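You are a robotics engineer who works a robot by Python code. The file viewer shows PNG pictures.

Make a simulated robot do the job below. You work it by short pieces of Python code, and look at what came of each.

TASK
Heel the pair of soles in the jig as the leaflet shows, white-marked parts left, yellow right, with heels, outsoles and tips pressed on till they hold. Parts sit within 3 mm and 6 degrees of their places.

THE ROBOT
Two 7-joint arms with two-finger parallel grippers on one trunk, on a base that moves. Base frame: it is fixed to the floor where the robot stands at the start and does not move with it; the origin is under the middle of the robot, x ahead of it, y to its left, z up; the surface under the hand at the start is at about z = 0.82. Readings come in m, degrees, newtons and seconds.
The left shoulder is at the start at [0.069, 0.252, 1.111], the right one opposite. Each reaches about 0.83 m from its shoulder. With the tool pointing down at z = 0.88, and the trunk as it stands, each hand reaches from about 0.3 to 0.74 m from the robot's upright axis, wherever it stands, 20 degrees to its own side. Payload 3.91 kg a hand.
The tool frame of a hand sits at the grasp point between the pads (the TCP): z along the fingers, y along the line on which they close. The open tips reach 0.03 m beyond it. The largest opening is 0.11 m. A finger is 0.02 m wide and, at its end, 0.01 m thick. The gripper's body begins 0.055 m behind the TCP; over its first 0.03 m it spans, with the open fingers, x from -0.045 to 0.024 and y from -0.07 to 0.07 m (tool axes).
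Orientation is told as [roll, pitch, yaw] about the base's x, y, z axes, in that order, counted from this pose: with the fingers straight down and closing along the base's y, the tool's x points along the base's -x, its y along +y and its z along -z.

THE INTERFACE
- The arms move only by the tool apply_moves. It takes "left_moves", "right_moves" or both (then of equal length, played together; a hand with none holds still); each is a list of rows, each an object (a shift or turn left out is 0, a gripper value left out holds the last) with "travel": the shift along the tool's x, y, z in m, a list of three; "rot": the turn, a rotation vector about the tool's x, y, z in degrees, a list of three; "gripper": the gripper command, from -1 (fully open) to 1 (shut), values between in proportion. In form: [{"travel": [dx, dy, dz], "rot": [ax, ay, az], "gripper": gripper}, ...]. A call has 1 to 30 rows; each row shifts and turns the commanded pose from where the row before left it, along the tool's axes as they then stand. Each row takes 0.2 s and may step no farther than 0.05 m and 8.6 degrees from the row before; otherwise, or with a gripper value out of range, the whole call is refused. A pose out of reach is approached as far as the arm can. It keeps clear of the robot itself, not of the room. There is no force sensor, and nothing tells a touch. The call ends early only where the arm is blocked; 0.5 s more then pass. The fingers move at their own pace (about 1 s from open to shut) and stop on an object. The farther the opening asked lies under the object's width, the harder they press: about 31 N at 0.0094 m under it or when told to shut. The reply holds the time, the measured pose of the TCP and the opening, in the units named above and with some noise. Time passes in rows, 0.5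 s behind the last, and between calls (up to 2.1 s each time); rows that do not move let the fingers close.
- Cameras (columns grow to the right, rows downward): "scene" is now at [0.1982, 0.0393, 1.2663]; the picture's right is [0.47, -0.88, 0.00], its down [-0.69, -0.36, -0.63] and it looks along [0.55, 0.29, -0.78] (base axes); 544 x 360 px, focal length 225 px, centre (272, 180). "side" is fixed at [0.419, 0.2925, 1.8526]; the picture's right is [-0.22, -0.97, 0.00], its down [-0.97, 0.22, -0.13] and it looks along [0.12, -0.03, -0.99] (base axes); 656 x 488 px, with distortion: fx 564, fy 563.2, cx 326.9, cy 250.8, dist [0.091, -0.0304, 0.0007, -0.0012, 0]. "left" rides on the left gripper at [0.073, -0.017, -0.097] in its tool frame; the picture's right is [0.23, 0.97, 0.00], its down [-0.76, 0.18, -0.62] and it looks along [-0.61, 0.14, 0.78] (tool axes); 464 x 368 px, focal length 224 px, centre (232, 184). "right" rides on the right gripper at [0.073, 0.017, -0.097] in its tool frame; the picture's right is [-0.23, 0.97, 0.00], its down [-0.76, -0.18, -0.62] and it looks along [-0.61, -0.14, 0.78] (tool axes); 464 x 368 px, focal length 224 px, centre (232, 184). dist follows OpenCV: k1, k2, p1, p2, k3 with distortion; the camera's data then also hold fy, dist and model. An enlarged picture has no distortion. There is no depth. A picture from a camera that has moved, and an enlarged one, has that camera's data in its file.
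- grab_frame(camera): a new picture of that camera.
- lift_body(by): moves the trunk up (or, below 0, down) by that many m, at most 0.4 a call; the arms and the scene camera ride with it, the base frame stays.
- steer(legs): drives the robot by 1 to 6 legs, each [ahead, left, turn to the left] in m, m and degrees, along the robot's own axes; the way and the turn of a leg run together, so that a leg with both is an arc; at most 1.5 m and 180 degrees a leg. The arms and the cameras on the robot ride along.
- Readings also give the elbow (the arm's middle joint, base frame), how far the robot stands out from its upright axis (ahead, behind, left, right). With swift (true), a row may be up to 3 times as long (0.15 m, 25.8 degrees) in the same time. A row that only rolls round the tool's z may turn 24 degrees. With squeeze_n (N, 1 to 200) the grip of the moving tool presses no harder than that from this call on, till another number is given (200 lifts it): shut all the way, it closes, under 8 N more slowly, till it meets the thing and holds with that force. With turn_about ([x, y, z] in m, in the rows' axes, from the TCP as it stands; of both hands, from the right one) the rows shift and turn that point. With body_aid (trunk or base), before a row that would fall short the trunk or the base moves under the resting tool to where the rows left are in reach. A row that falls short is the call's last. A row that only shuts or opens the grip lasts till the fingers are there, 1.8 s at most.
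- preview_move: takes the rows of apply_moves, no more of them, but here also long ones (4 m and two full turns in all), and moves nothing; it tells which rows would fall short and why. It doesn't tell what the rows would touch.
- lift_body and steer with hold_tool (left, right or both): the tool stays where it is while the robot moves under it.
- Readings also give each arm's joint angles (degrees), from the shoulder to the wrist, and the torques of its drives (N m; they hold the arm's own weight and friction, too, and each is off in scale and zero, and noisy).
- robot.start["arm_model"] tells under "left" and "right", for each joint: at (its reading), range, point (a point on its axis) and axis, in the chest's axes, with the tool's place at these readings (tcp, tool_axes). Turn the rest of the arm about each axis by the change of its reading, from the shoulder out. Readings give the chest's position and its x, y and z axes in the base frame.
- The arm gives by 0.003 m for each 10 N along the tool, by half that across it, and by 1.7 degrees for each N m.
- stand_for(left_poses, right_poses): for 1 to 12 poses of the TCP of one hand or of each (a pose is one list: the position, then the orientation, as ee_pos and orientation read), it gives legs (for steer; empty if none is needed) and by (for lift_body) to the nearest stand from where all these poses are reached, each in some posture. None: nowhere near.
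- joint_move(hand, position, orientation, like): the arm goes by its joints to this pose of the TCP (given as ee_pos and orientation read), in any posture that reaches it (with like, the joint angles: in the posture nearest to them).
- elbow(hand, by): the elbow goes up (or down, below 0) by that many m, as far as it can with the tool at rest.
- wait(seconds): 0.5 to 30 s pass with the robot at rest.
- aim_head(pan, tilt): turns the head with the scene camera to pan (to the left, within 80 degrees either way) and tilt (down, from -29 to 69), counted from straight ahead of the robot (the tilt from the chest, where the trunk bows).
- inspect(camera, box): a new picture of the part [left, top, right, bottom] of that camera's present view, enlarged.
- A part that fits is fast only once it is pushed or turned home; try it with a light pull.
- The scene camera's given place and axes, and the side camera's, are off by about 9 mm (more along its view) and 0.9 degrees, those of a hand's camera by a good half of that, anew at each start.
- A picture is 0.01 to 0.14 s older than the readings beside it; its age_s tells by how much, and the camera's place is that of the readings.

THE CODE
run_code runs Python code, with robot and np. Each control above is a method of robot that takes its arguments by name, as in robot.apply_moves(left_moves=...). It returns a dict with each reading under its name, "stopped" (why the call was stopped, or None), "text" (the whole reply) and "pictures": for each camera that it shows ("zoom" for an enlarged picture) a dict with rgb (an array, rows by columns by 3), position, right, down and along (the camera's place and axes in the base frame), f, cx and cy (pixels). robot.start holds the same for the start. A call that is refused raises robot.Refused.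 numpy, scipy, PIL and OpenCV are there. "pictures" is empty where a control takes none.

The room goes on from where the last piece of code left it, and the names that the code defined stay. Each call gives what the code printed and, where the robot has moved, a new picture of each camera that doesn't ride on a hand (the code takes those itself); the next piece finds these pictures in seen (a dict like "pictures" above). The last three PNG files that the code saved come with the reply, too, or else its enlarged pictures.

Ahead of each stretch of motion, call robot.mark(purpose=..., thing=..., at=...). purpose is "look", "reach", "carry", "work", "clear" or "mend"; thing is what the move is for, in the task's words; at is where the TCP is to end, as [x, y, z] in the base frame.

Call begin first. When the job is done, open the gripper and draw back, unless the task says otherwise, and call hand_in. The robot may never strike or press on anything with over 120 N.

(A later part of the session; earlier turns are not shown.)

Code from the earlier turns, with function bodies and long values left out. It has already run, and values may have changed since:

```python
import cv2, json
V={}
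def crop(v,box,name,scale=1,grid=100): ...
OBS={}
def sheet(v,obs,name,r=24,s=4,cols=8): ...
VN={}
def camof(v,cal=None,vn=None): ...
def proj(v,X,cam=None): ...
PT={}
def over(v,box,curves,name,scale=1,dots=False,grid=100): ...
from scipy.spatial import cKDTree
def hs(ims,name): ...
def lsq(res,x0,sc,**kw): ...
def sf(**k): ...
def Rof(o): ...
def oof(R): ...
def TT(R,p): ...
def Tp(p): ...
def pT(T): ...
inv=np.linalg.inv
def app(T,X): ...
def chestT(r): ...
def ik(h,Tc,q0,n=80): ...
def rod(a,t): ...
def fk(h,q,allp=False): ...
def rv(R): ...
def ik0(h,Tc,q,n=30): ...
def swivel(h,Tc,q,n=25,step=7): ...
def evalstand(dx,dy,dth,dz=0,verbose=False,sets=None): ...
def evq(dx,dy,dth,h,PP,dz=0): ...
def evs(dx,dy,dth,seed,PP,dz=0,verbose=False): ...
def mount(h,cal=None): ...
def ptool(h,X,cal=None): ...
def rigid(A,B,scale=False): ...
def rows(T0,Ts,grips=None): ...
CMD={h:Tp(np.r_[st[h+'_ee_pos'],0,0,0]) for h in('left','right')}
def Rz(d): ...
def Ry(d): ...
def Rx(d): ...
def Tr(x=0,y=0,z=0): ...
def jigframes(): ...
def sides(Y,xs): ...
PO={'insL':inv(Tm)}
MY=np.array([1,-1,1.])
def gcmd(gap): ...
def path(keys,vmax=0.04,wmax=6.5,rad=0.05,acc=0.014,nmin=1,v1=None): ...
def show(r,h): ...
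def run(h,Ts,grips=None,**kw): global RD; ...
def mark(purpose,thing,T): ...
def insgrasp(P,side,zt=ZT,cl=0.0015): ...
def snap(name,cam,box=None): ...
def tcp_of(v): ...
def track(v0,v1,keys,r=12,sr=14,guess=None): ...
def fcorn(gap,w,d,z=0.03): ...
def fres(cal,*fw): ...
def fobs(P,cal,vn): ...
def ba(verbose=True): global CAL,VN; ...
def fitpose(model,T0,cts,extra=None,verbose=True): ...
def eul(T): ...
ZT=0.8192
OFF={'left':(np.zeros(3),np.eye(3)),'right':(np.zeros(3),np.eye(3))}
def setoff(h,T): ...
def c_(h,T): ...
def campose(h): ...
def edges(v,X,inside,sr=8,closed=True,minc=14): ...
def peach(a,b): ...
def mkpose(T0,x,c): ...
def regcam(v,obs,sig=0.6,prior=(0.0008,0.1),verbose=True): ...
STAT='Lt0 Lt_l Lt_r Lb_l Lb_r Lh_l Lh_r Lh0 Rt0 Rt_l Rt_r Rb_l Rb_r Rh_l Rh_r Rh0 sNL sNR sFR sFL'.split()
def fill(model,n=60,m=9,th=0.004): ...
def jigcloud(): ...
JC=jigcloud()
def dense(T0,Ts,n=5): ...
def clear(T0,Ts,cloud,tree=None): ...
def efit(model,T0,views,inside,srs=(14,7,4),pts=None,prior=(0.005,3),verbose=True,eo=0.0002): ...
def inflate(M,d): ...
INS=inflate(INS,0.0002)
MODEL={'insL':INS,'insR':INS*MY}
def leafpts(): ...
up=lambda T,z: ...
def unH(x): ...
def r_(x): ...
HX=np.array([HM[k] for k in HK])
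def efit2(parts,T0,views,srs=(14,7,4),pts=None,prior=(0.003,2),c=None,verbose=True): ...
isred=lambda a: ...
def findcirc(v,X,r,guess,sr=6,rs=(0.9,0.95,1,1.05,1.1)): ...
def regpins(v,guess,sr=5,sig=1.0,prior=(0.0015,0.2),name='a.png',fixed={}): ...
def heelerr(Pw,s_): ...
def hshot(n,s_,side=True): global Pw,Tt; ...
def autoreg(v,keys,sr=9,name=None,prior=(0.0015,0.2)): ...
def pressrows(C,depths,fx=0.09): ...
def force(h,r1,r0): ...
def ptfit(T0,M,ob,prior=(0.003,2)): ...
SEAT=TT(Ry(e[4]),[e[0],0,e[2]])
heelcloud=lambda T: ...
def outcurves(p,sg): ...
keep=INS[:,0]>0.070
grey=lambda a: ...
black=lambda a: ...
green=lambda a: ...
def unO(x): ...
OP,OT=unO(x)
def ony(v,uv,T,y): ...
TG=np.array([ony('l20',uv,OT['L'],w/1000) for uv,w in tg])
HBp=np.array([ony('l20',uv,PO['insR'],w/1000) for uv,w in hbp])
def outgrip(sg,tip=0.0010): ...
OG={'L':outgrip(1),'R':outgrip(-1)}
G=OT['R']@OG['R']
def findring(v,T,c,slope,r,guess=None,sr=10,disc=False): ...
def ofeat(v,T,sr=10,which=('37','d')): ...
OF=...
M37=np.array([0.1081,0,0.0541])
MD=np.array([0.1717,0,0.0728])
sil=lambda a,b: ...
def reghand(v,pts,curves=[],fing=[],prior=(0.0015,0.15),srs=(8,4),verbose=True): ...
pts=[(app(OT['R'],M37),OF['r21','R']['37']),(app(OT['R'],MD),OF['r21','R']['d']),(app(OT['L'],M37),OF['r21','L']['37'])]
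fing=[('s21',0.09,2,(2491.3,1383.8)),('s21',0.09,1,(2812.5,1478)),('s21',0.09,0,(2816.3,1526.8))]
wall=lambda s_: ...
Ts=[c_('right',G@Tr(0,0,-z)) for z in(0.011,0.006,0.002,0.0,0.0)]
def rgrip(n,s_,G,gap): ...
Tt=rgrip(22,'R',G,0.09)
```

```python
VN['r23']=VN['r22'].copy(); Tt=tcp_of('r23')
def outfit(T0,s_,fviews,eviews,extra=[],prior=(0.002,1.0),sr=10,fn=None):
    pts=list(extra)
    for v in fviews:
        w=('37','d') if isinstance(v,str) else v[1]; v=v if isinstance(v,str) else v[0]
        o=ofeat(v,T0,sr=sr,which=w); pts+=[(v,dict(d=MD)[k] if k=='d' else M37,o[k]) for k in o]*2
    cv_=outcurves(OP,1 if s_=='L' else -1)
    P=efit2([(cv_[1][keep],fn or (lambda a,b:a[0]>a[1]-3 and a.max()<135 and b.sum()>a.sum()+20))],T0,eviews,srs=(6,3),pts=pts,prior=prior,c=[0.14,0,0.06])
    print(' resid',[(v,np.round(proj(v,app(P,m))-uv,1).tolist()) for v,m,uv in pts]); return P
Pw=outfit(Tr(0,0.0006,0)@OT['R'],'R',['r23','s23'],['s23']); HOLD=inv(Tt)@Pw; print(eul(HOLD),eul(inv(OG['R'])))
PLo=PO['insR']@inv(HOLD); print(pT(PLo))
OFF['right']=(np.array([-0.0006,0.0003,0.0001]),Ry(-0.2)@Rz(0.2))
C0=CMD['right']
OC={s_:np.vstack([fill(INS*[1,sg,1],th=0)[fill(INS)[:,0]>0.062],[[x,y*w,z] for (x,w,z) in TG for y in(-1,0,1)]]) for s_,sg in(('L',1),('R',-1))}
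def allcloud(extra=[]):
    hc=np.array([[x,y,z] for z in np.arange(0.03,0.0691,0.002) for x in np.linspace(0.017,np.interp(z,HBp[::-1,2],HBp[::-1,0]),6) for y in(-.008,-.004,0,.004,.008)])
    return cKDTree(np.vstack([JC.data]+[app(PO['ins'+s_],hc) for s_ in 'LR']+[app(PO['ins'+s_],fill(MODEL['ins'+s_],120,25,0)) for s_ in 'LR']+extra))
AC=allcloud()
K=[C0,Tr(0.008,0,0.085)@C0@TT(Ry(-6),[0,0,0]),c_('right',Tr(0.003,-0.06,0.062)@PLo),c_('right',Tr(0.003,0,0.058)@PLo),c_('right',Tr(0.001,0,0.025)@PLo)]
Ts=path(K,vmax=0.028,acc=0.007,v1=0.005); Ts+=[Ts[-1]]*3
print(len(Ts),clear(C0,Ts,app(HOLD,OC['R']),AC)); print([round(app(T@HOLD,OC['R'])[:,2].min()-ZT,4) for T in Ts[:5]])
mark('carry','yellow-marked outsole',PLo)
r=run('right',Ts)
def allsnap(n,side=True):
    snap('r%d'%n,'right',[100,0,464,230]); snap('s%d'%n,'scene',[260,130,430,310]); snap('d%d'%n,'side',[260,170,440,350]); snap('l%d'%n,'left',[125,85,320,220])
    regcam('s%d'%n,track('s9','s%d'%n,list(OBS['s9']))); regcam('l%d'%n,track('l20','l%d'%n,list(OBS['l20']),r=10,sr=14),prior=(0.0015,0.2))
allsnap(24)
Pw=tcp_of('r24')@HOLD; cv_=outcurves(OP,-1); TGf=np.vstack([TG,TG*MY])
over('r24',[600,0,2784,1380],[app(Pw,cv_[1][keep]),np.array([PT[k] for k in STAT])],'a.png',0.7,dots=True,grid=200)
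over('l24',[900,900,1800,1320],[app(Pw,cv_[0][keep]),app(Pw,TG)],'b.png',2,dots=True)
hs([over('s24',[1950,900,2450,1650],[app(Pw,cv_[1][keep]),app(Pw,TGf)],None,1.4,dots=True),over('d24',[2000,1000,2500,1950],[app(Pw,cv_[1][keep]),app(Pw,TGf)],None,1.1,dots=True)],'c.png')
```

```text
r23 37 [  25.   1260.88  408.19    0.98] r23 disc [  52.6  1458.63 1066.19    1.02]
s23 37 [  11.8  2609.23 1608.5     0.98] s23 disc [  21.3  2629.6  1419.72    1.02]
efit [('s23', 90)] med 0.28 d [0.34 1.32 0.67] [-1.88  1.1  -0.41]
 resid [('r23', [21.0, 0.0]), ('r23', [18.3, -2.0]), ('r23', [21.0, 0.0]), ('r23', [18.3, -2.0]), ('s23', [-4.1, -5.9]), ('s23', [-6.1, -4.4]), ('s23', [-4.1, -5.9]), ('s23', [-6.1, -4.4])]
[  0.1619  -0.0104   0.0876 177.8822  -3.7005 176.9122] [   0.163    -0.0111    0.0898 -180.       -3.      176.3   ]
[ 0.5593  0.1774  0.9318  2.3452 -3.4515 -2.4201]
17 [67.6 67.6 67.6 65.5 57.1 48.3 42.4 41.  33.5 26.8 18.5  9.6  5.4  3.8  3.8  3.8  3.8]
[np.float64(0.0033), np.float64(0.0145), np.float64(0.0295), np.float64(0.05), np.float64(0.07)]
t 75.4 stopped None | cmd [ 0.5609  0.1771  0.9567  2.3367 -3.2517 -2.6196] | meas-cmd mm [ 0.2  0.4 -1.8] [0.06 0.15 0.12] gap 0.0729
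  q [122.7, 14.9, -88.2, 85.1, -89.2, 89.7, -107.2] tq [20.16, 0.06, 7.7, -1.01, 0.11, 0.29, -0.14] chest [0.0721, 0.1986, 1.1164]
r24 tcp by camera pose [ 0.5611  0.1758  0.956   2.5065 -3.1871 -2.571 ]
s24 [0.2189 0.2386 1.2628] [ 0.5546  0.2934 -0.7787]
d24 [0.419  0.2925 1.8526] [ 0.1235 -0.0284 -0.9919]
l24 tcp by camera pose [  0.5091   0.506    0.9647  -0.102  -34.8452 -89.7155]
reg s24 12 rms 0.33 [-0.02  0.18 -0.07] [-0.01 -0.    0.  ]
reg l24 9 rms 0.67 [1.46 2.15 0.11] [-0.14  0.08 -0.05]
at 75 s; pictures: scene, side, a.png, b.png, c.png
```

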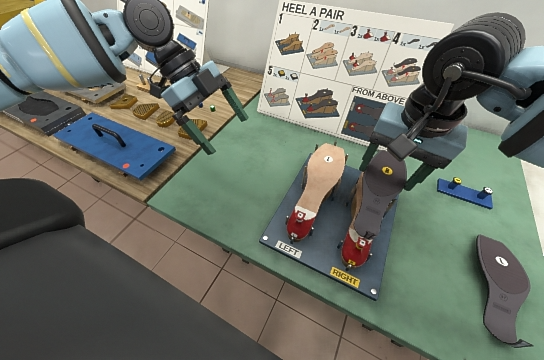

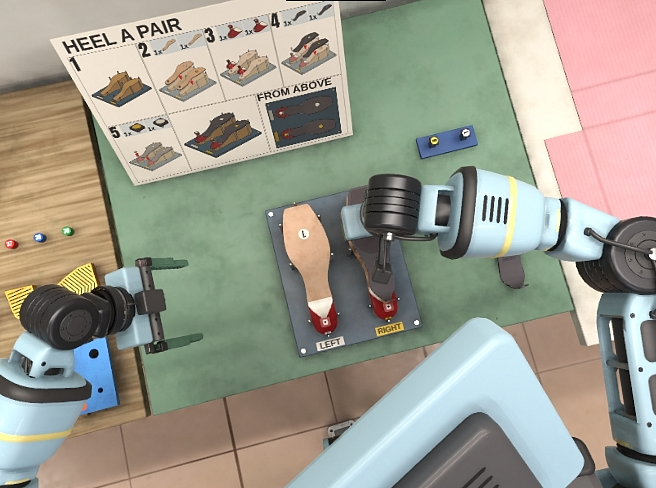

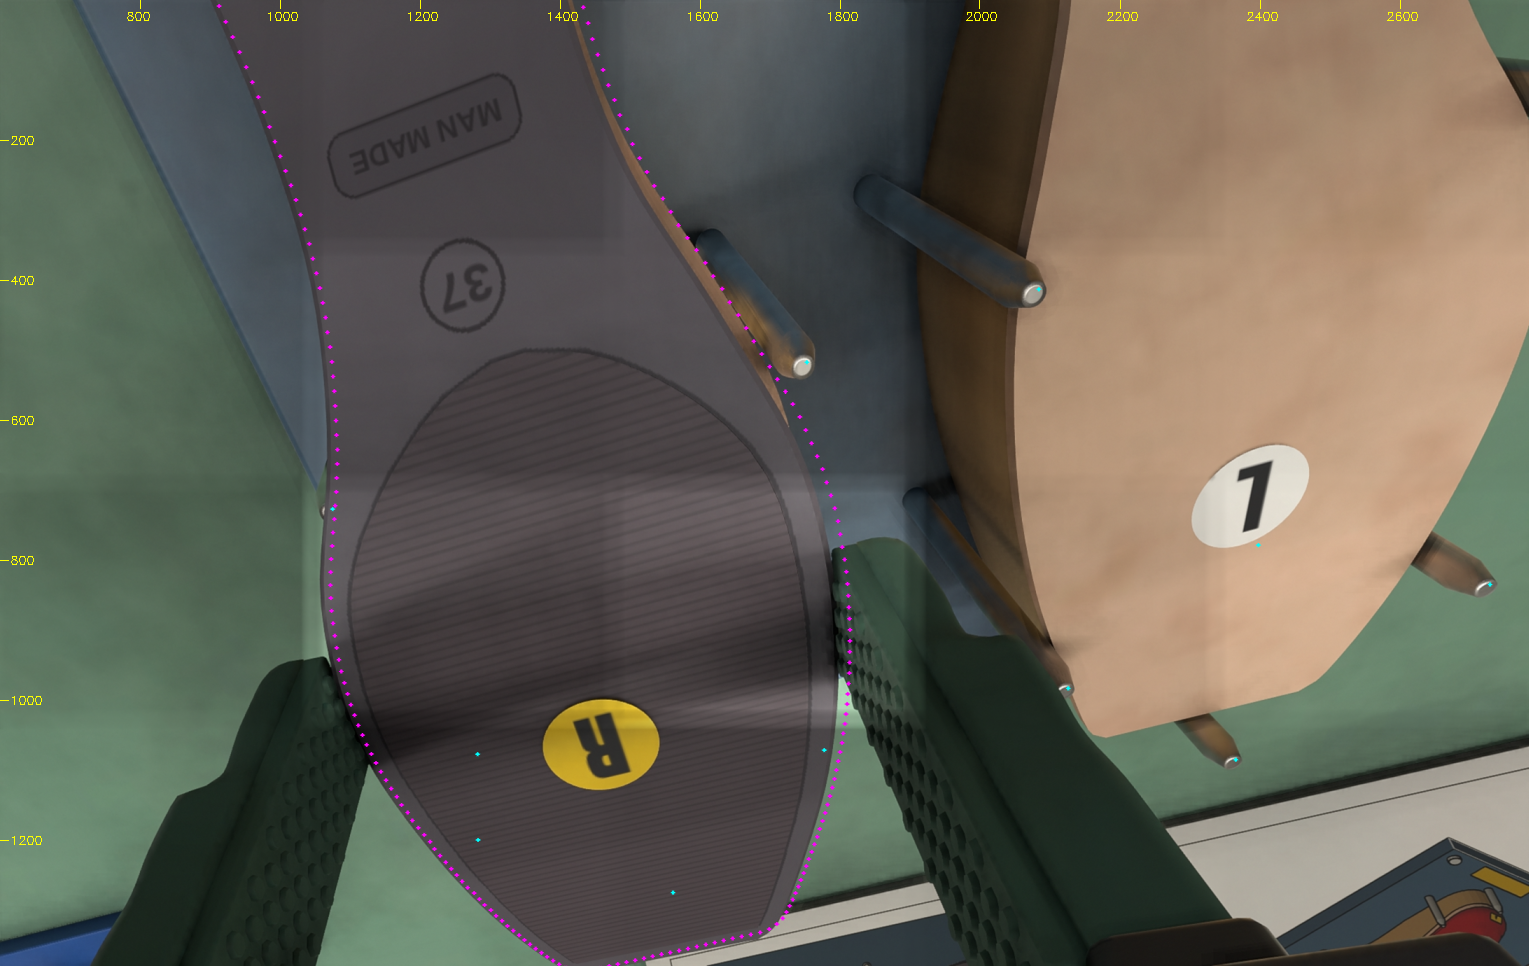

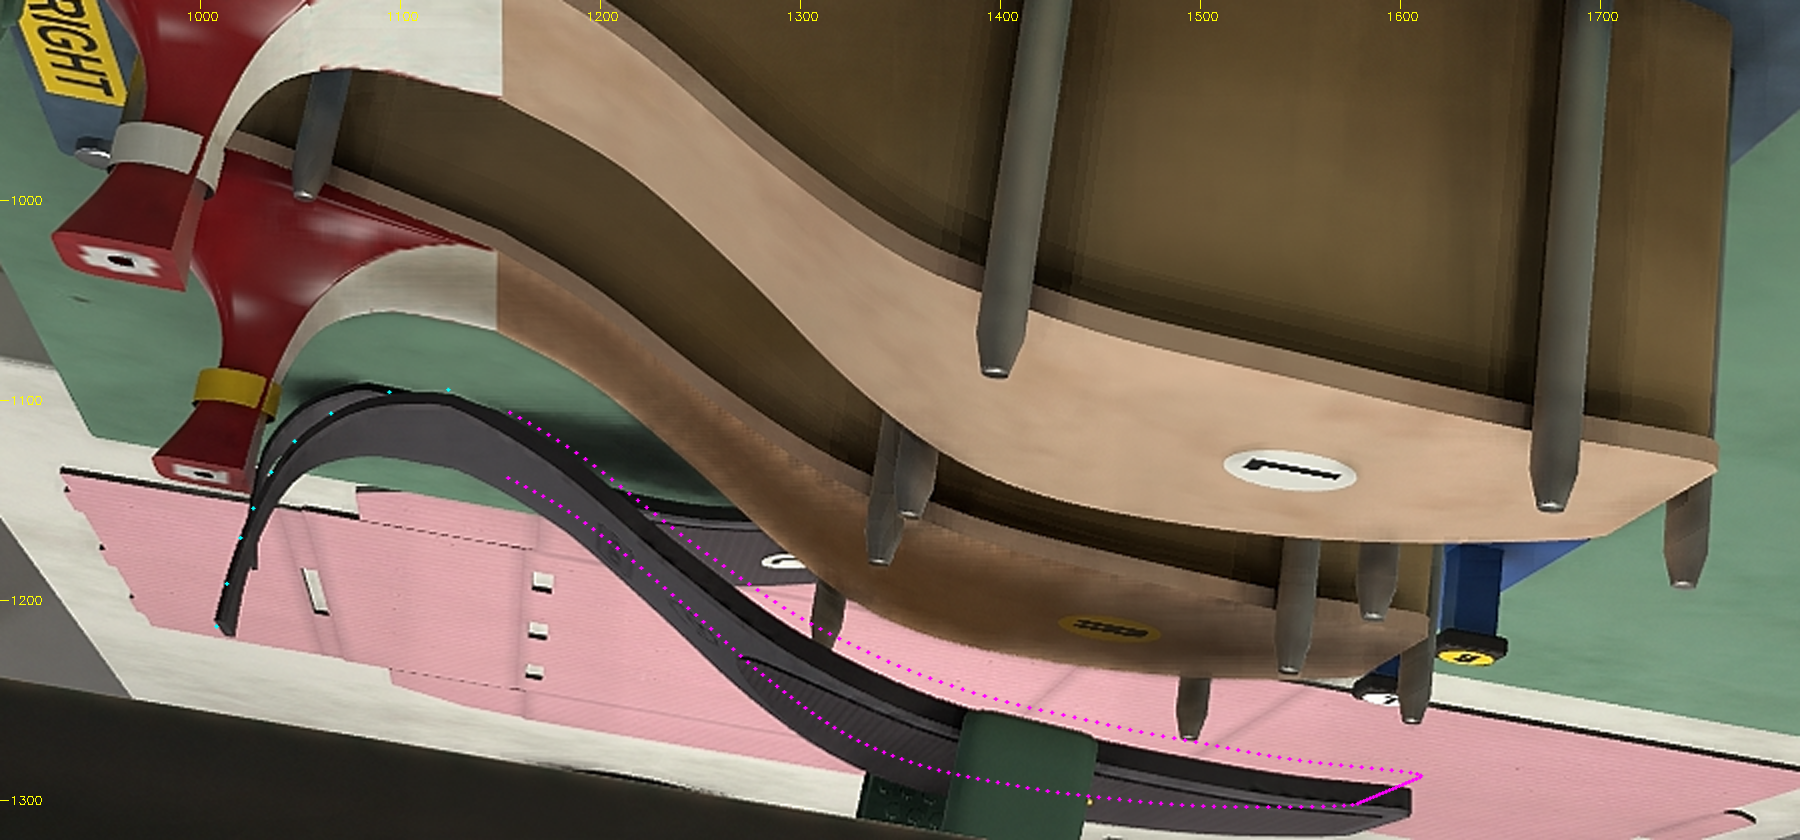

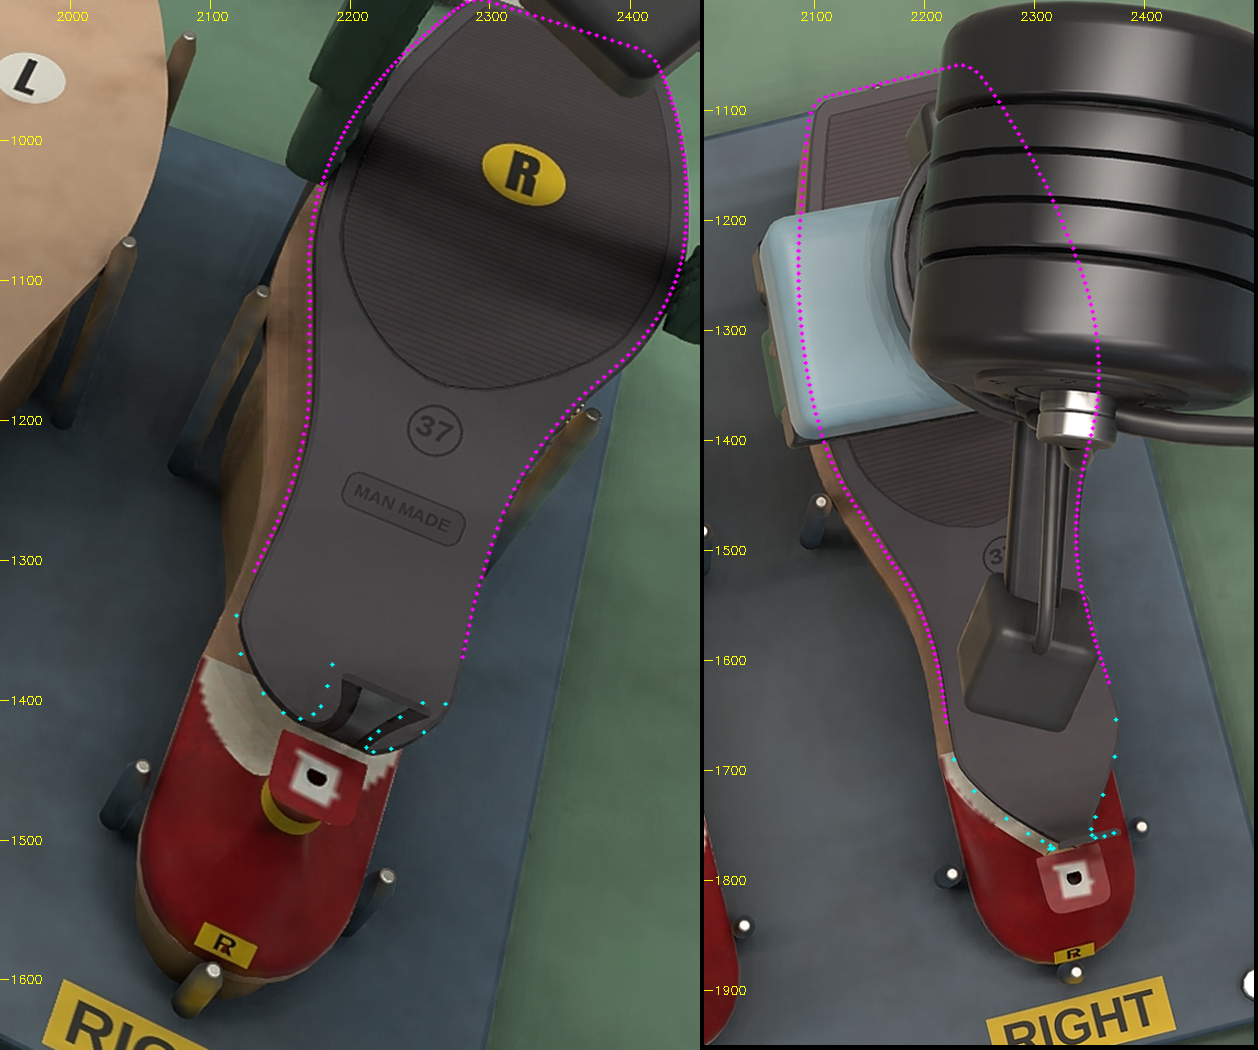

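```python
o,im=regpins('r24',dict(Rb_l=(1745.7,524.3),Lb_r=(2075.7,418.6),Lt_l=(2720,838.6),Lt0=(2358.6,1087),Lt_r=(2121.4,984.3)),name='a.png'); Tt=tcp_of('r24'); print(pT(Tt))
o23=ofeat('r23',OT['R'],sr=14); os_=ofeat('s23',OT['R'])
P23=ptfit(OT['R'],{'37':M37,'d':MD},{'r23':o23,'s23':os_},prior=(0.001,0.1)); print(eul(inv(OT['R'])@P23))
HOLD=inv(tcp_of('r23'))@P23; print(eul(HOLD))
Pw=Tt@HOLD; print('in insole frame',eul(inv(PO['insR'])@Pw))
print(ofeat('r24',Pw),proj('r24',app(Pw,M37)),proj('r24',app(Pw,MD))); print(ofeat('s24',Pw),proj('s24',app(Pw,M37)),proj('s24',app(Pw,MD)))
TIP=np.array([[0.0317,0.0081,0.0693],[0.0317,-0.0081,0.0693]])
over('l24',[900,900,1800,1320],[app(Pw,cv_[0][keep]),app(Pw,TG),app(PO['insR'],MODEL['insR']),np.array([PT[k] for k in STAT])],'b.png',2,dots=True)
hs([over('s24',[2080,1300,2330,1520],[app(Pw,cv_[1][keep]),app(Pw,TIP),app(PO['insR']@SEAT,HX)],None,3.5,dots=True,grid=20),over('d24',[2200,1660,2420,1880],[app(Pw,cv_[1][keep]),app(Pw,TIP),app(PO['insR']@SEAT,HX)],None,3.5,dots=True,grid=20)],'c.png')
```

```text
reg r24 5 rms 0.88 [-0.77  0.4   0.55] [ 0.05 -0.05 -0.04]
{'Rb_l': [0.7, -0.5], 'Lb_r': [-0.2, 0.2], 'Lt_l': [0.1, -0.3], 'Lt0': [0.5, -0.0], 'Lt_r': [-2.4, 0.9]}
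[ 0.5604  0.1762  0.9566  2.5595 -3.2328 -2.6109]
r23 37 [  25.   1261.08  408.24    0.99] r23 disc [  53.   1458.79 1066.41    1.02]
s23 37 [  12.6  2609.4  1608.46    0.98] s23 disc [  21.3  2629.61 1419.53    1.02]
ptfit rms 0.70
[-0.0001  0.      0.0003 -0.0133 -0.0059  0.0501]
[  0.1613  -0.0113   0.0907 179.7716  -2.6083 176.4323]
in insole frame [ 0.0014 -0.0012  0.0222  2.0867 -0.9046  0.2568]
r24 37 [  24.7  1260.75  408.39    0.99] r24 disc [  63.1  1458.78 1066.38    1.02]
{'37': array([1260.7548,  408.3911]), 'd': array([1458.7824, 1066.3826])} [1261.7548  408.3911] [1458.2824 1065.3826]
s24 37 [  10.2  2260.89 1207.66    0.98] s24 disc [  24.1  2324.4  1024.61    1.02]
{'37': array([2260.8875, 1207.6634]), 'd': array([2324.4026, 1024.6118])} [2260.3875 1208.6634] [2324.9026 1025.1118]
at 75 s; pictures: a.png, b.png, c.png
```

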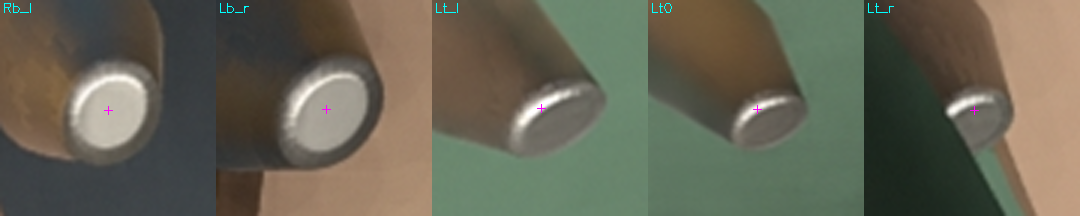

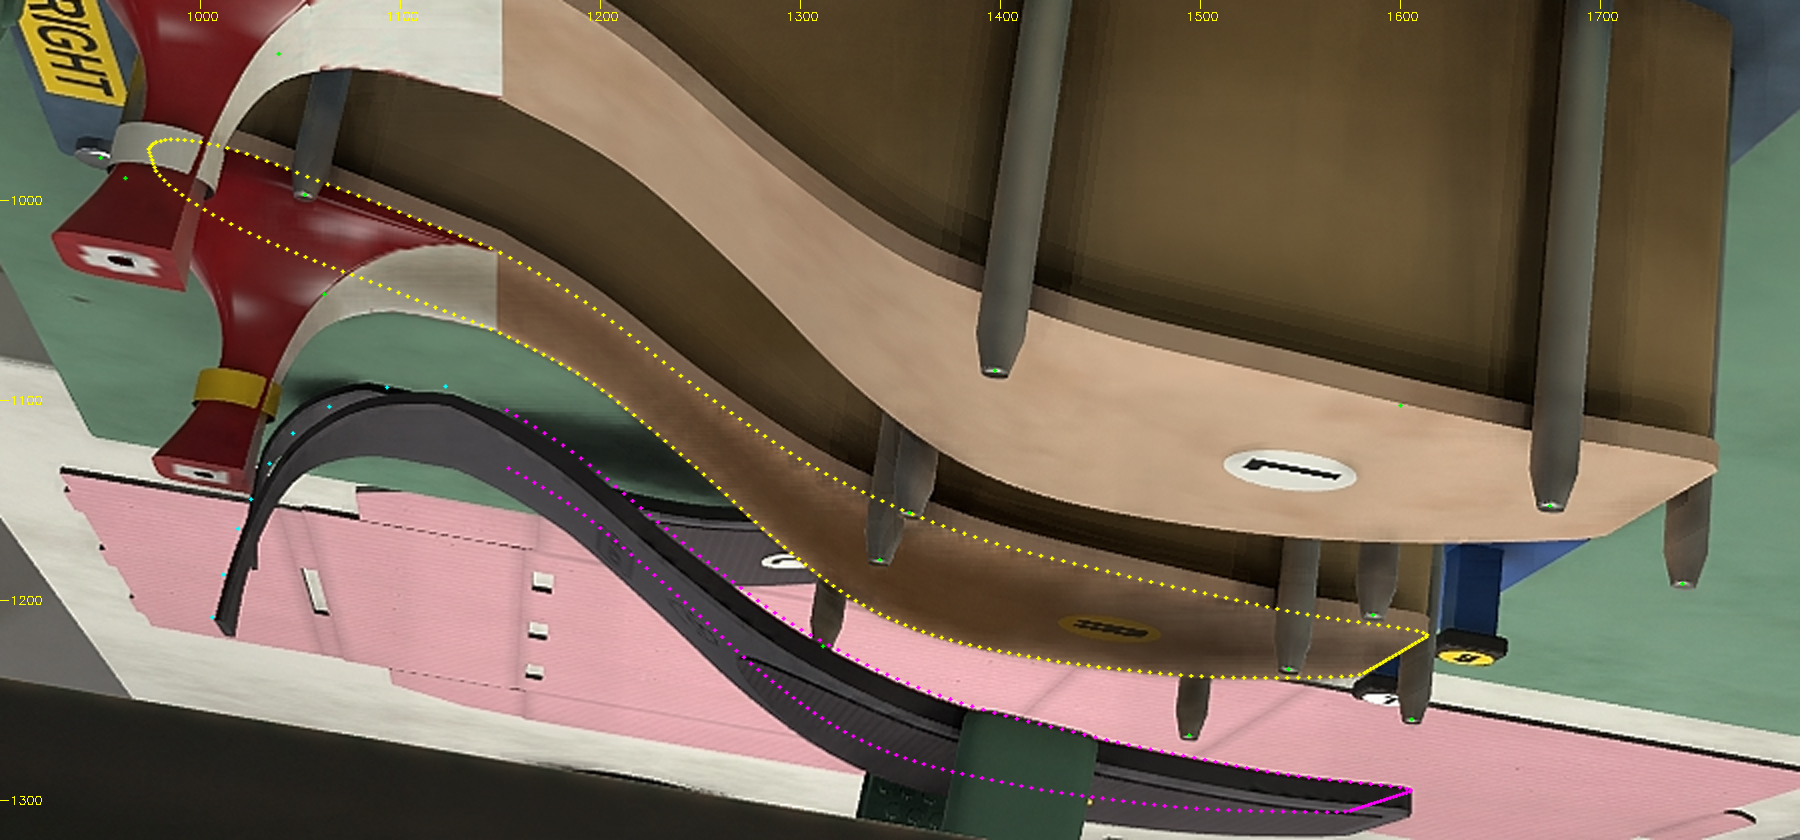

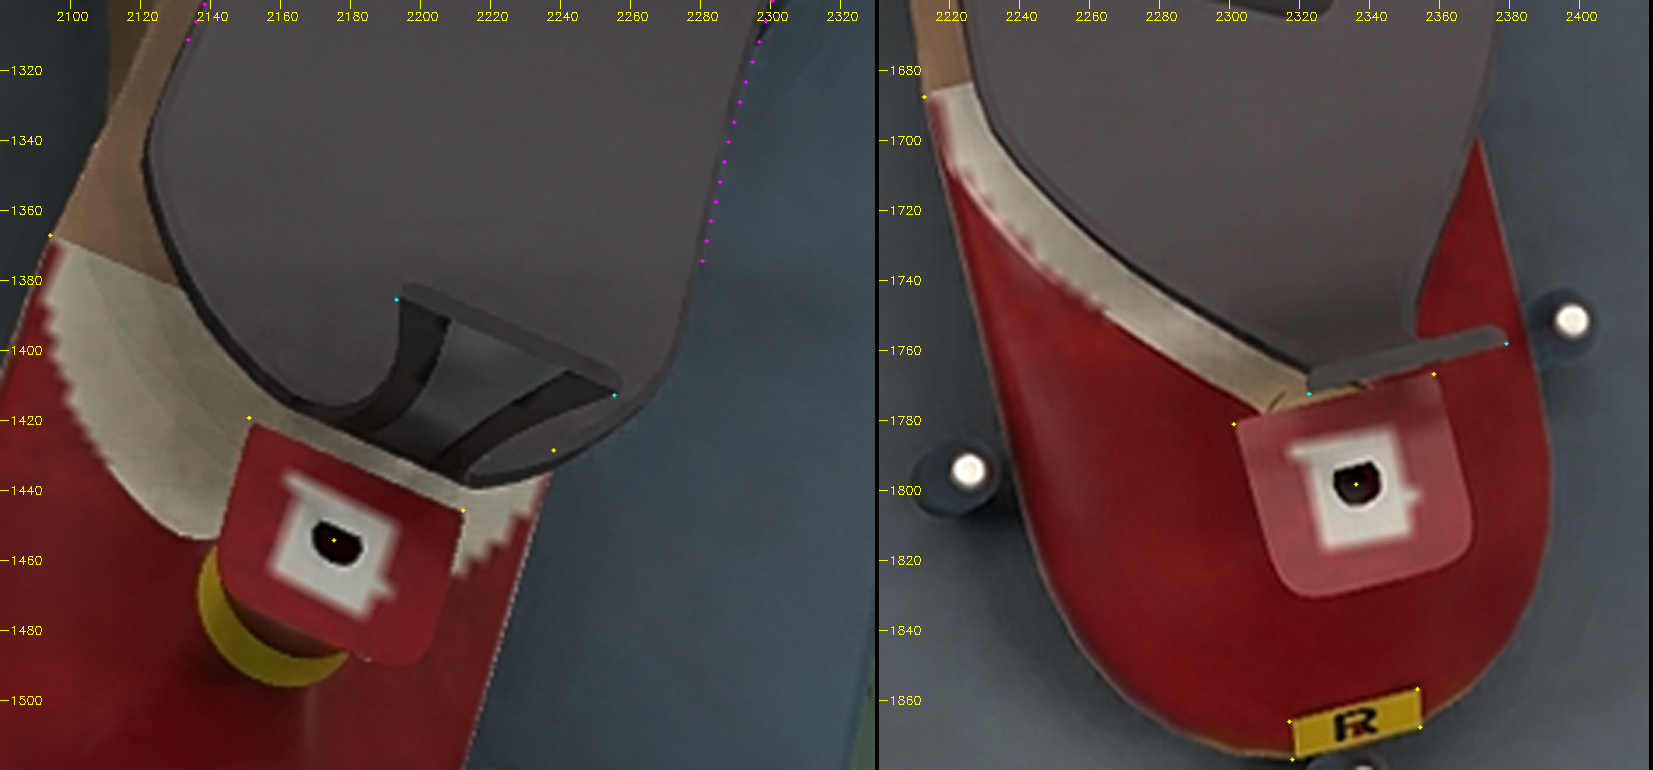

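```python
o=dict(o); o['Lt_l']=tuple(np.add(o['Lt_l'],(4.7,3.7))); o['Lt0']=tuple(np.add(o['Lt0'],(4,3.7))); o['Lt_r']=tuple(np.add(o['Lt_r'],(1.3,3.3)))
regcam('r24',o,sig=1,prior=(0.0015,0.15)); Tt=tcp_of('r24'); print(pT(Tt)); Pw=Tt@HOLD; print('in insole frame',eul(inv(PO['insR'])@Pw))
def sideedge(v,T,s_,sr=8,smin=0.07):
    c=outcurves(OP,1 if s_=='L' else -1)[0]; idx,pp,nn=edges(v,app(T,c),lambda a,b:True,sr,minc=10)
    X=app(T,c); uv=proj(v,X); m=(c[:,1]>0.012)&(c[:,0]>smin)&(c[:,0]<0.226); c=c[m]; c=c[np.argsort(c[:,0])]
    uv=proj(v,app(T,c)); t=np.gradient(uv,axis=0); t/=np.linalg.norm(t,axis=1,keepdims=True); n=np.c_[t[:,1],-t[:,0]]
    dn=proj(v,app(T,c-[0,0,0.001]))-uv; n*=np.sign((n*dn).sum(1))[:,None]
    ss=np.arange(-sr-3,sr+3.01,0.25); P=uv[:,None]+ss[None,:,None]*n[:,None]-0.5
    pr=cv2.remap(V[v]['rgb'],P[...,0].astype(np.float32),P[...,1].astype(np.float32),cv2.INTER_LINEAR).astype(float); g=pr.mean(2); out=[]
    for i in range(len(c)):
        d=g[i,8:]-g[i,:-8]; ok=[j for j in range(4,len(d)-4) if pr[i,j-2].max()<48 and pr[i,j-2,1]-pr[i,j-2,0]<7 and d[j]>18]
        if ok:
            j=max(ok,key=lambda j:d[j]); out.append((c[i],uv[i]+n[i]*ss[j+4],n[i]))
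    return [np.array(a) for a in zip(*out)]
def jointfit(T0,pts,se=[],prior=(0.002,1.0),c=np.array([0.14,0,0.06])):
    pr=np.r_[np.ones(3)*prior[0],np.radians(np.ones(3)*prior[1])]
    def res(x):
        T=mkpose(T0,x,c); r=[(proj(v,app(T,m))-uv)/(1.5 if v[0]=='r' else 0.7) for v,m,uv in pts]
        r+=[((proj(v,app(T,e[0]))-e[1])*e[2]).sum(1)/2.5 for v,e in se]; r.append(x/pr); return np.concatenate(r)
    s=lsq(res,np.zeros(6),[1e-3]*3+[.01]*3,loss='soft_l1'); T=mkpose(T0,s.x,c)
    print(' resid',[(v,np.round(proj(v,app(T,m))-uv,1).tolist()) for v,m,uv in pts],[(len(e[0]),np.round(((proj(v,app(T,e[0]))-e[1])*e[2]).sum(1)[::8],1)) for v,e in se]); return T
def outerr(Pw,s_):
    E=inv(PO['ins'+s_])@Pw; Q=np.array([[0.0317,0,0.069],[0.066,0,0.028],[0.16,0,0.067],[0.231,0,0.0637]])
    print('err tip/heel/ball/toe mm',np.round((app(E,Q)-Q)*1000,1).tolist(),'rot',np.round(eul(E)[3:],2))
pts=[('r24',M37,(1260.75,408.39)),('r24',MD,(1458.78,1066.38)),('s24',M37,(2260.89,1207.66)),('s24',MD,(2324.4,1024.6)),('s24',TIP[0],(2193.7,1385)),('s24',TIP[1],(2257,1412)),('d24',TIP[0],(2322,1771.5)),('d24',TIP[1],(2379,1757.5))]
se=[('l24',sideedge('l24',Pw,'R'))]
outerr(Pw,'R'); P2=jointfit(Pw,pts,se); outerr(P2,'R'); print(eul(inv(Tt)@P2))
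```

```text
reg r24 5 rms 0.83 [-0.12  0.75  0.24] [-0.03  0.14 -0.03]
[ 0.5607  0.1764  0.956   2.4739 -3.0458 -2.604 ]
in insole frame [ 0.0014 -0.0011  0.0222  2.0133 -0.7126  0.2598]
err tip/heel/ball/toe mm [[0.6, -3.4, 22.5], [1.1, -1.8, 23.0], [0.6, -2.7, 24.1], [0.6, -2.3, 25.0]] rot [ 2.01 -0.71  0.26]
 resid [('r24', [0.0, -0.2]), ('r24', [-0.3, 1.7]), ('s24', [-0.7, 0.2]), ('s24', [-0.0, -0.1]), ('s24', [0.5, -0.6]), ('s24', [-0.6, -0.3]), ('d24', [1.1, 0.8]), ('d24', [0.5, 0.3])] [(82, array([ 0.9,  1. ,  0.9,  0.6,  0.7,  0.9, -2. , -0.1,  0.2, -0.1,  0.6]))]
err tip/heel/ball/toe mm [[0.4, -3.6, 23.3], [0.9, -1.7, 23.7], [0.4, -2.7, 24.8], [0.4, -2.2, 25.7]] rot [ 2.26 -0.69  0.35]
[   0.1615   -0.0113    0.0899 -179.9723   -2.6328  176.3443]
at 75 s; pictures: none, as the robot has not moved
```

```python
HOLD=inv(Tt)@P2; PLo=PO['insR']@inv(HOLD); print(pT(PLo))
OFF['right']=(0.7*(Tt[:3,3]-CMD['right'][:3,3]),Tt[:3,:3]@CMD['right'][:3,:3].T); print(OFF['right'][0])
H1=c_('right',Tr(0.0008,0,0.0135)@PLo)
Ts=path([CMD['right'],Tr(0,0,0.003)@H1,H1],vmax=0.005,wmax=1.5,acc=0.002,rad=0.004); Ts+=[Ts[-1]]*2; print(len(Ts))
r=run('right',Ts)
allsnap(25)
def ballreg(v,keys):
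    o={}
    for k in keys:
        b=findcirc2(v,PT[k],proj(v,PT[k])); o[k]=b[1:3]
    regcam(v,o,sig=1,prior=(0.0015,0.15)); print({k:np.round(proj(v,PT[k])-o[k],1).tolist() for k in o}); return tcp_of(v)
def findcirc2(v,X,guess,sr=16):
    # match the pin tip's look from the hover view r24
    k=[k for k in PT if PT[k] is X][0]; OBS['r24']=o24
    t=track('r24',v,[k],r=22,sr=sr)
    return (1,)+t[k] if k in t else findcirc(v,X,0.0012,guess,sr)
o24=dict(o); V['r24']['sig']=1.2
Tt=ballreg('r25',['Rb_l','Lb_r','Lt_l','Lt0']); print(pT(Tt)); Pw=Tt@HOLD; outerr(Pw,'R')
o_=ofeat('r25',Pw); os_=ofeat('s25',Pw)
P2=jointfit(Pw,[('r25',M37,o_['37']),('r25',MD,o_['d']),('s25',M37,os_['37']),('s25',MD,os_['d'])],[('l25',sideedge('l25',Pw,'R'))],prior=(0.0007,0.15)); outerr(P2,'R')
hs([over('s25',[2080,1300,2330,1520],[app(P2,cv_[1][keep]),app(P2,TIP)],None,3.5,dots=True,grid=20),over('d25',[2200,1660,2420,1880],[app(P2,cv_[1][keep]),app(P2,TIP)],None,3.5,dots=True,grid=20)],'c.png')
over('l25',[900,950,1700,1320],[app(P2,cv_[0][keep])],'b.png',2,dots=True)
```

```text
[ 0.5606  0.1804  0.9312  0.1661 -2.5022 -2.8492]
[-0.0001 -0.0005 -0.0005]
7
t 76.9 stopped None | cmd [ 0.5615  0.1808  0.9452  0.03   -2.7086 -2.8661] | meas-cmd mm [-0.7  0.1 -0.2] [ 0.27  0.01 -0.13] gap 0.0729
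  q [122.2, 12.9, -89.5, 83.2, -89.8, 90.5, -106.8] tq [20.34, -0.17, 7.81, -1.11, 0.06, 0.29, -0.12] chest [0.0721, 0.1986, 1.1164]
r25 tcp by camera pose [ 0.5621  0.1803  0.9444  0.1961 -2.6903 -2.9708]
s25 [0.219  0.2386 1.2628] [ 0.5546  0.2934 -0.7787]
d25 [0.419  0.2925 1.8526] [ 0.1235 -0.0284 -0.9919]
l25 tcp by camera pose [  0.5091   0.506    0.9648  -0.0987 -34.8451 -89.7202]
reg s25 11 rms 0.30 [-0.11  0.24 -0.08] [-0.01 -0.    0.  ]
reg l25 7 rms 0.78 [1.95 1.96 0.12] [-0.12  0.1  -0.12]
reg r25 4 rms 5.98 [-0.87 -1.01  0.48] [ 0.48  0.07 -0.05]
{'Rb_l': [0.8, 0.3], 'Lb_r': [-1.2, -0.5], 'Lt_l': [3.0, 15.6], 'Lt0': [-2.9, -4.7]}
[ 0.5611  0.18    0.9446  0.6743 -2.5911 -3.0447]
err tip/heel/ball/toe mm [[0.5, 0.3, 13.1], [0.6, 0.5, 13.2], [0.6, -0.1, 13.4], [0.6, -0.3, 13.6]] rot [ 0.5  -0.12 -0.17]
r25 37 [  25.   1260.76  408.18    0.98] r25 disc [  60.7  1459.01 1066.09    1.01]
s25 37 [  10.6  2238.45 1223.5     0.98] s25 disc [  24.1  2300.58 1044.2     1.02]
 resid [('r25', [0.4, 0.1]), ('r25', [0.6, 0.6]), ('s25', [-0.2, 0.7]), ('s25', [0.3, 0.8])] [(87, array([ 0. ,  0.4, -1.5,  0.6, -0. ,  0.1,  0.5, -4.9, -0.5,  0.1,  0.1]))]
err tip/heel/ball/toe mm [[0.6, 0.2, 13.1], [0.6, 0.4, 13.1], [0.6, -0.0, 13.1], [0.6, -0.1, 13.1]] rot [ 0.41 -0.01 -0.1 ]
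at 77 s; pictures: scene, side, c.png, b.png
```

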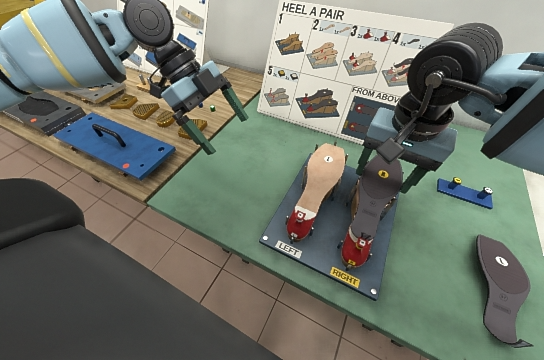

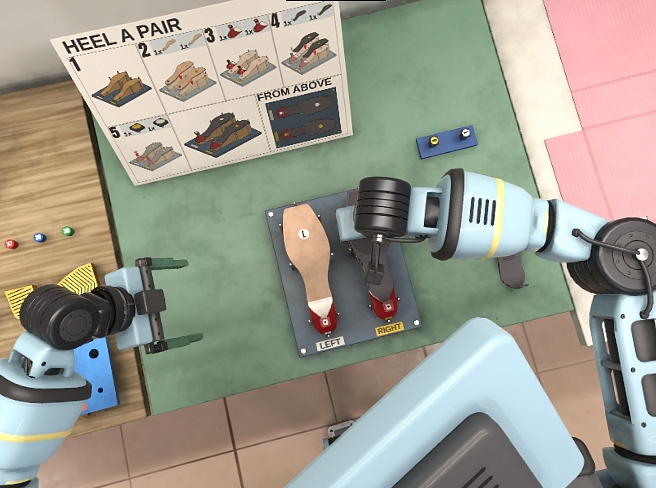

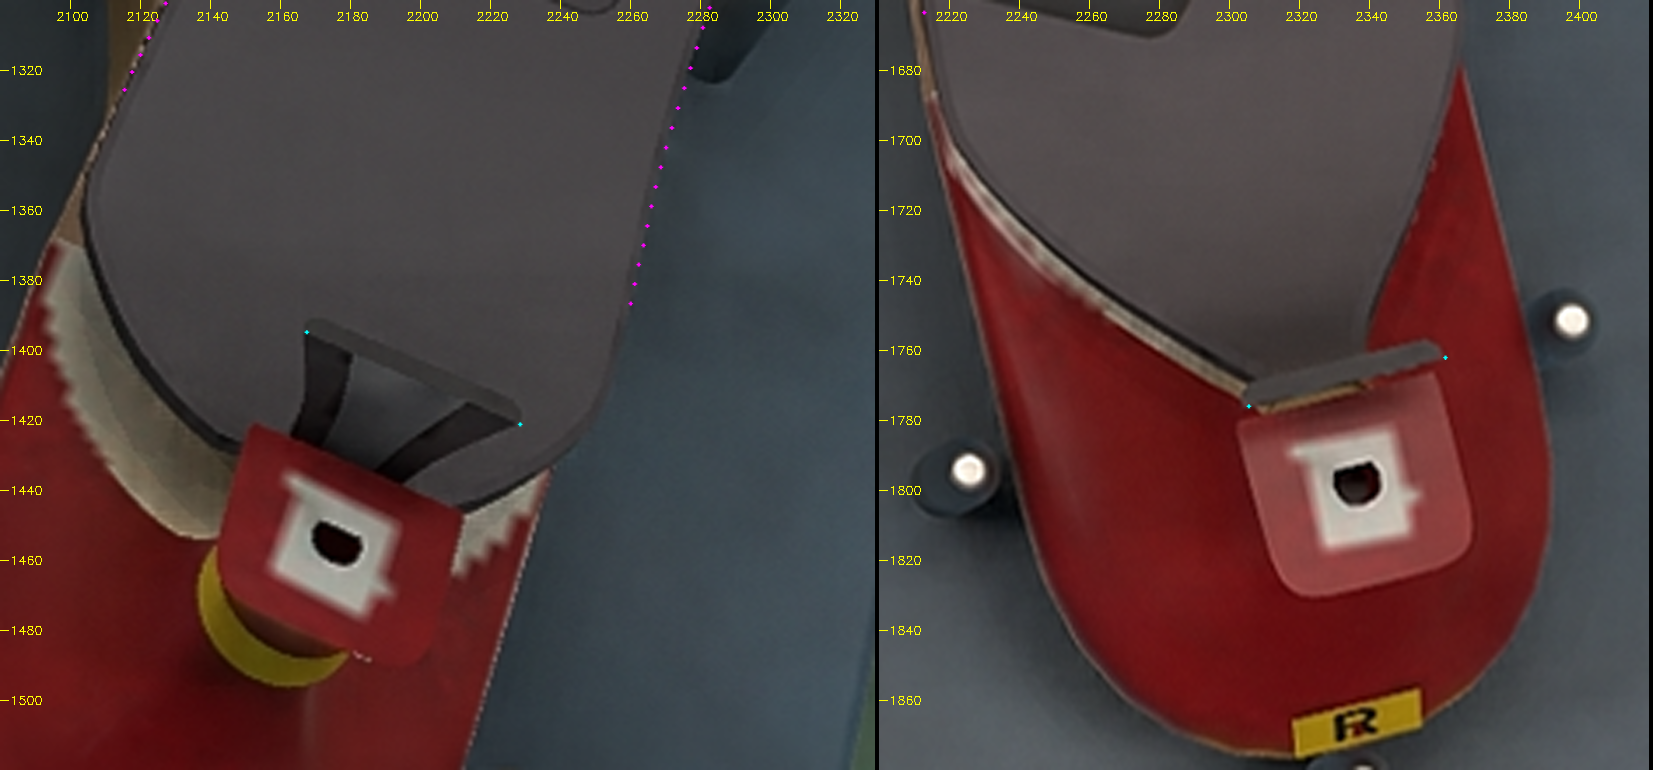

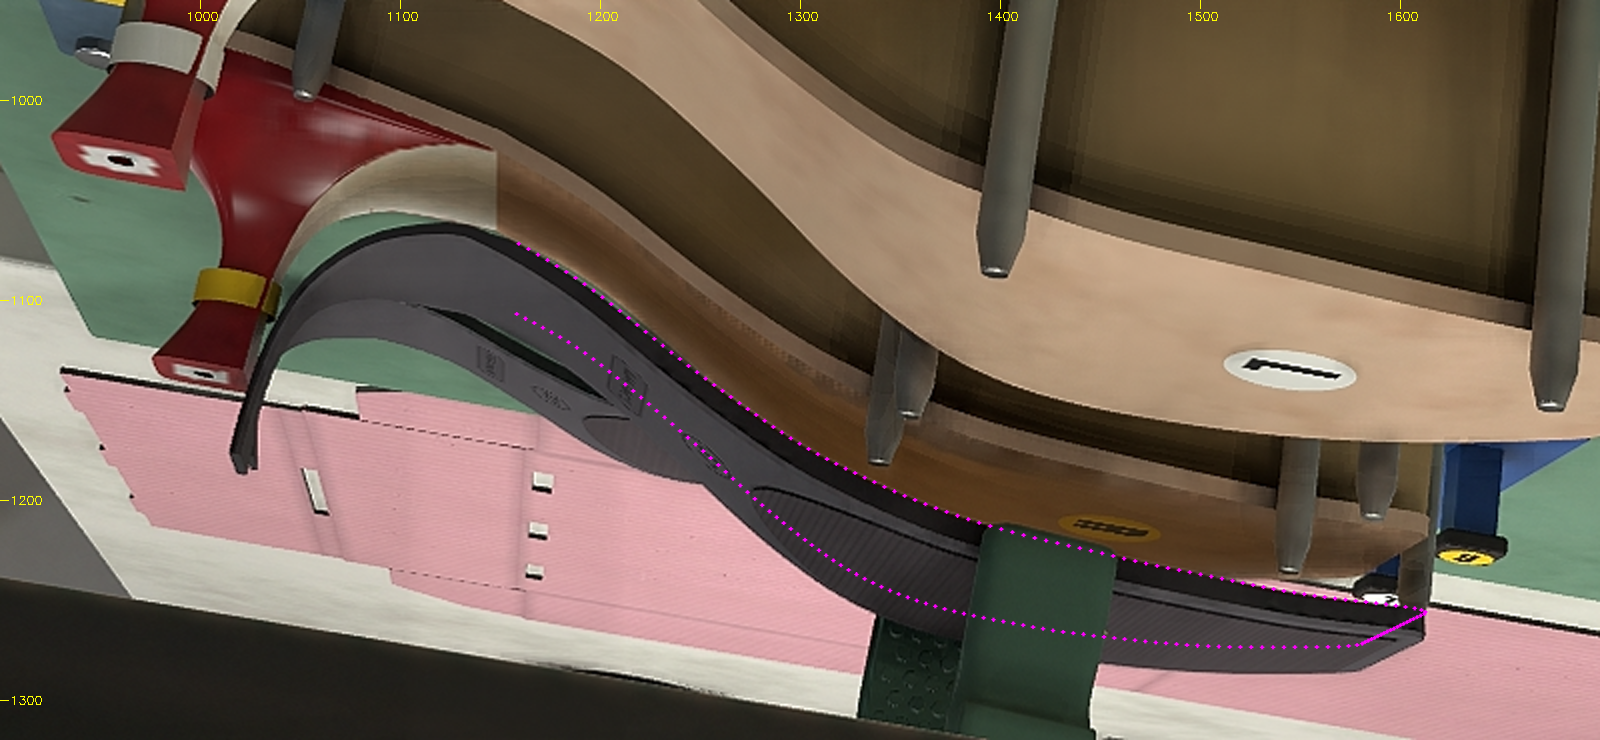

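```python
import inspect as _i
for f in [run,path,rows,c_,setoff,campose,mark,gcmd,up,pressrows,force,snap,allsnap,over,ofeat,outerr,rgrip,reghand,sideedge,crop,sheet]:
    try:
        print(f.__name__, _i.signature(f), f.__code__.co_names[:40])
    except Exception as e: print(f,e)
print(pT(CMD['right']), OFF['right'], pT(PLo))
print(PT)
```

```text
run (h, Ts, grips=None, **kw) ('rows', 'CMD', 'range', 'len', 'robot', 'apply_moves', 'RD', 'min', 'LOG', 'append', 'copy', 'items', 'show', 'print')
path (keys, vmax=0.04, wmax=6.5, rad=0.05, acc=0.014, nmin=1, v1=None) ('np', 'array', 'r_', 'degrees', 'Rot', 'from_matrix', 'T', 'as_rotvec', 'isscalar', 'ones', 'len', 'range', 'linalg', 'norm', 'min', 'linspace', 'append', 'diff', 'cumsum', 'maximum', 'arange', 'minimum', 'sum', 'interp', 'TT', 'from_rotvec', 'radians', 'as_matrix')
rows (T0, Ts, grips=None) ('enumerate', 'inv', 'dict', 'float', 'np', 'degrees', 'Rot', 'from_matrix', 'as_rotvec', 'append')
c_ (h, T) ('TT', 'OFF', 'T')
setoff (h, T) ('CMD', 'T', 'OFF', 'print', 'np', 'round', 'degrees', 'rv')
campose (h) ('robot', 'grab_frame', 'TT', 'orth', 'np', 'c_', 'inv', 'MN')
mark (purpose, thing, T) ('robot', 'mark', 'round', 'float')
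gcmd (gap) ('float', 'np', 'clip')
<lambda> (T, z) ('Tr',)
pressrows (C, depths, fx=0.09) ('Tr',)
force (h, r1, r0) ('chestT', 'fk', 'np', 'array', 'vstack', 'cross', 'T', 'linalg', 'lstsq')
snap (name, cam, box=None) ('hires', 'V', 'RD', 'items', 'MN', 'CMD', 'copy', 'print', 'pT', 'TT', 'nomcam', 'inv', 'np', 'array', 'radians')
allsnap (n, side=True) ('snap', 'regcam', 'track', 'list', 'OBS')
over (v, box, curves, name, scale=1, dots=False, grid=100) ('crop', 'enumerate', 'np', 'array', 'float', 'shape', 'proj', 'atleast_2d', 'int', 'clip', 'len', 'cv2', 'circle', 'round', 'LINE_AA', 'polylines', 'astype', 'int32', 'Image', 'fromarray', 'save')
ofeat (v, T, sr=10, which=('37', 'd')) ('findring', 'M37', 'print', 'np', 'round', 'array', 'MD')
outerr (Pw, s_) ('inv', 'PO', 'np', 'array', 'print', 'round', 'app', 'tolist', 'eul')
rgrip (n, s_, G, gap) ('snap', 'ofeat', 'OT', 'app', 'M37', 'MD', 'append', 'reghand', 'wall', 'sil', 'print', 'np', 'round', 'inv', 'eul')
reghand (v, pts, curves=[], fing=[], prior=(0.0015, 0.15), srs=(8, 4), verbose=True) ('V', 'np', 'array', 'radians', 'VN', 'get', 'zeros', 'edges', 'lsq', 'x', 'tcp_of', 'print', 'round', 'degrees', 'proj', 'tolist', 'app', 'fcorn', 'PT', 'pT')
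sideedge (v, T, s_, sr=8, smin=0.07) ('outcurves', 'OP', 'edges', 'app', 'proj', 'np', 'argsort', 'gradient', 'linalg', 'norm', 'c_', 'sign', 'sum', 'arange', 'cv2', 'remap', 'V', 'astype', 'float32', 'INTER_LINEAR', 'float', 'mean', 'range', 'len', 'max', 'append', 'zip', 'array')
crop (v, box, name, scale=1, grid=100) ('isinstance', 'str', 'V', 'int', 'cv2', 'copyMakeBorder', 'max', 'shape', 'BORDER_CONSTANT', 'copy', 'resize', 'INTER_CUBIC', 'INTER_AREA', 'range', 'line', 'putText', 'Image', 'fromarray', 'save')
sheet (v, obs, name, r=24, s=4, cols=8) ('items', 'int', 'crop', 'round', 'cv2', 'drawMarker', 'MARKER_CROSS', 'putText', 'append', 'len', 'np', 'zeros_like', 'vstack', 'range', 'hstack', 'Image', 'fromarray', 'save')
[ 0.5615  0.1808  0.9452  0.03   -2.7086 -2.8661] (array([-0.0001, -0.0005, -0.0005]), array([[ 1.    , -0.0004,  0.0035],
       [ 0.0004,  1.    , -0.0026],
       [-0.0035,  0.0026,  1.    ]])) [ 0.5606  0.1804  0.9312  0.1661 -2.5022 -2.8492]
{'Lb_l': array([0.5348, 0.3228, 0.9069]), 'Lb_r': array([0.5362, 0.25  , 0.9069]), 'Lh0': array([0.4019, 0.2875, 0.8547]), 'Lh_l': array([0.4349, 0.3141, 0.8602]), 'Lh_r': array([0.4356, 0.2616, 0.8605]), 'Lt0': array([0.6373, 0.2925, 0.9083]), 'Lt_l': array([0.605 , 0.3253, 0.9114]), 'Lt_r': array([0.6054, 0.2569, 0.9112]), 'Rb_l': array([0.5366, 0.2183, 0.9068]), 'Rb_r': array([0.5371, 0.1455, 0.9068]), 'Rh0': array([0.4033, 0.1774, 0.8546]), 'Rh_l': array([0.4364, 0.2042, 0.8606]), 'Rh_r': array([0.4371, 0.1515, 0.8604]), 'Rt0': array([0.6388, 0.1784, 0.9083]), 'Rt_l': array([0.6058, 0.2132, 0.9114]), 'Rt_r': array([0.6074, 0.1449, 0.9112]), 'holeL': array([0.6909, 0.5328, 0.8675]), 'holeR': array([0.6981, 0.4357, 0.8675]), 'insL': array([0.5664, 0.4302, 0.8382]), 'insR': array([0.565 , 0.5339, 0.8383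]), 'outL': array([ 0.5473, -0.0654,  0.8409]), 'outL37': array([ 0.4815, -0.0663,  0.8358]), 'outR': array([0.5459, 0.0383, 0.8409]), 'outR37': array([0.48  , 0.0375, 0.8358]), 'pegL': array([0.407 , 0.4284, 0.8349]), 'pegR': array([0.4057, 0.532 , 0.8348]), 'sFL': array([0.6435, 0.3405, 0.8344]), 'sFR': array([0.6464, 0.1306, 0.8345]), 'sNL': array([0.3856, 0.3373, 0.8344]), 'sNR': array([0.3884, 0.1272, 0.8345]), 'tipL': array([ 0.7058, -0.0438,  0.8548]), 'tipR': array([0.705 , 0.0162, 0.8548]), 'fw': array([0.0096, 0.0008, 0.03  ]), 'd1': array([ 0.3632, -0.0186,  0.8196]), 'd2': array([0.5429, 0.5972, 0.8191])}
at 77 s; pictures: none, as the robot has not moved
```

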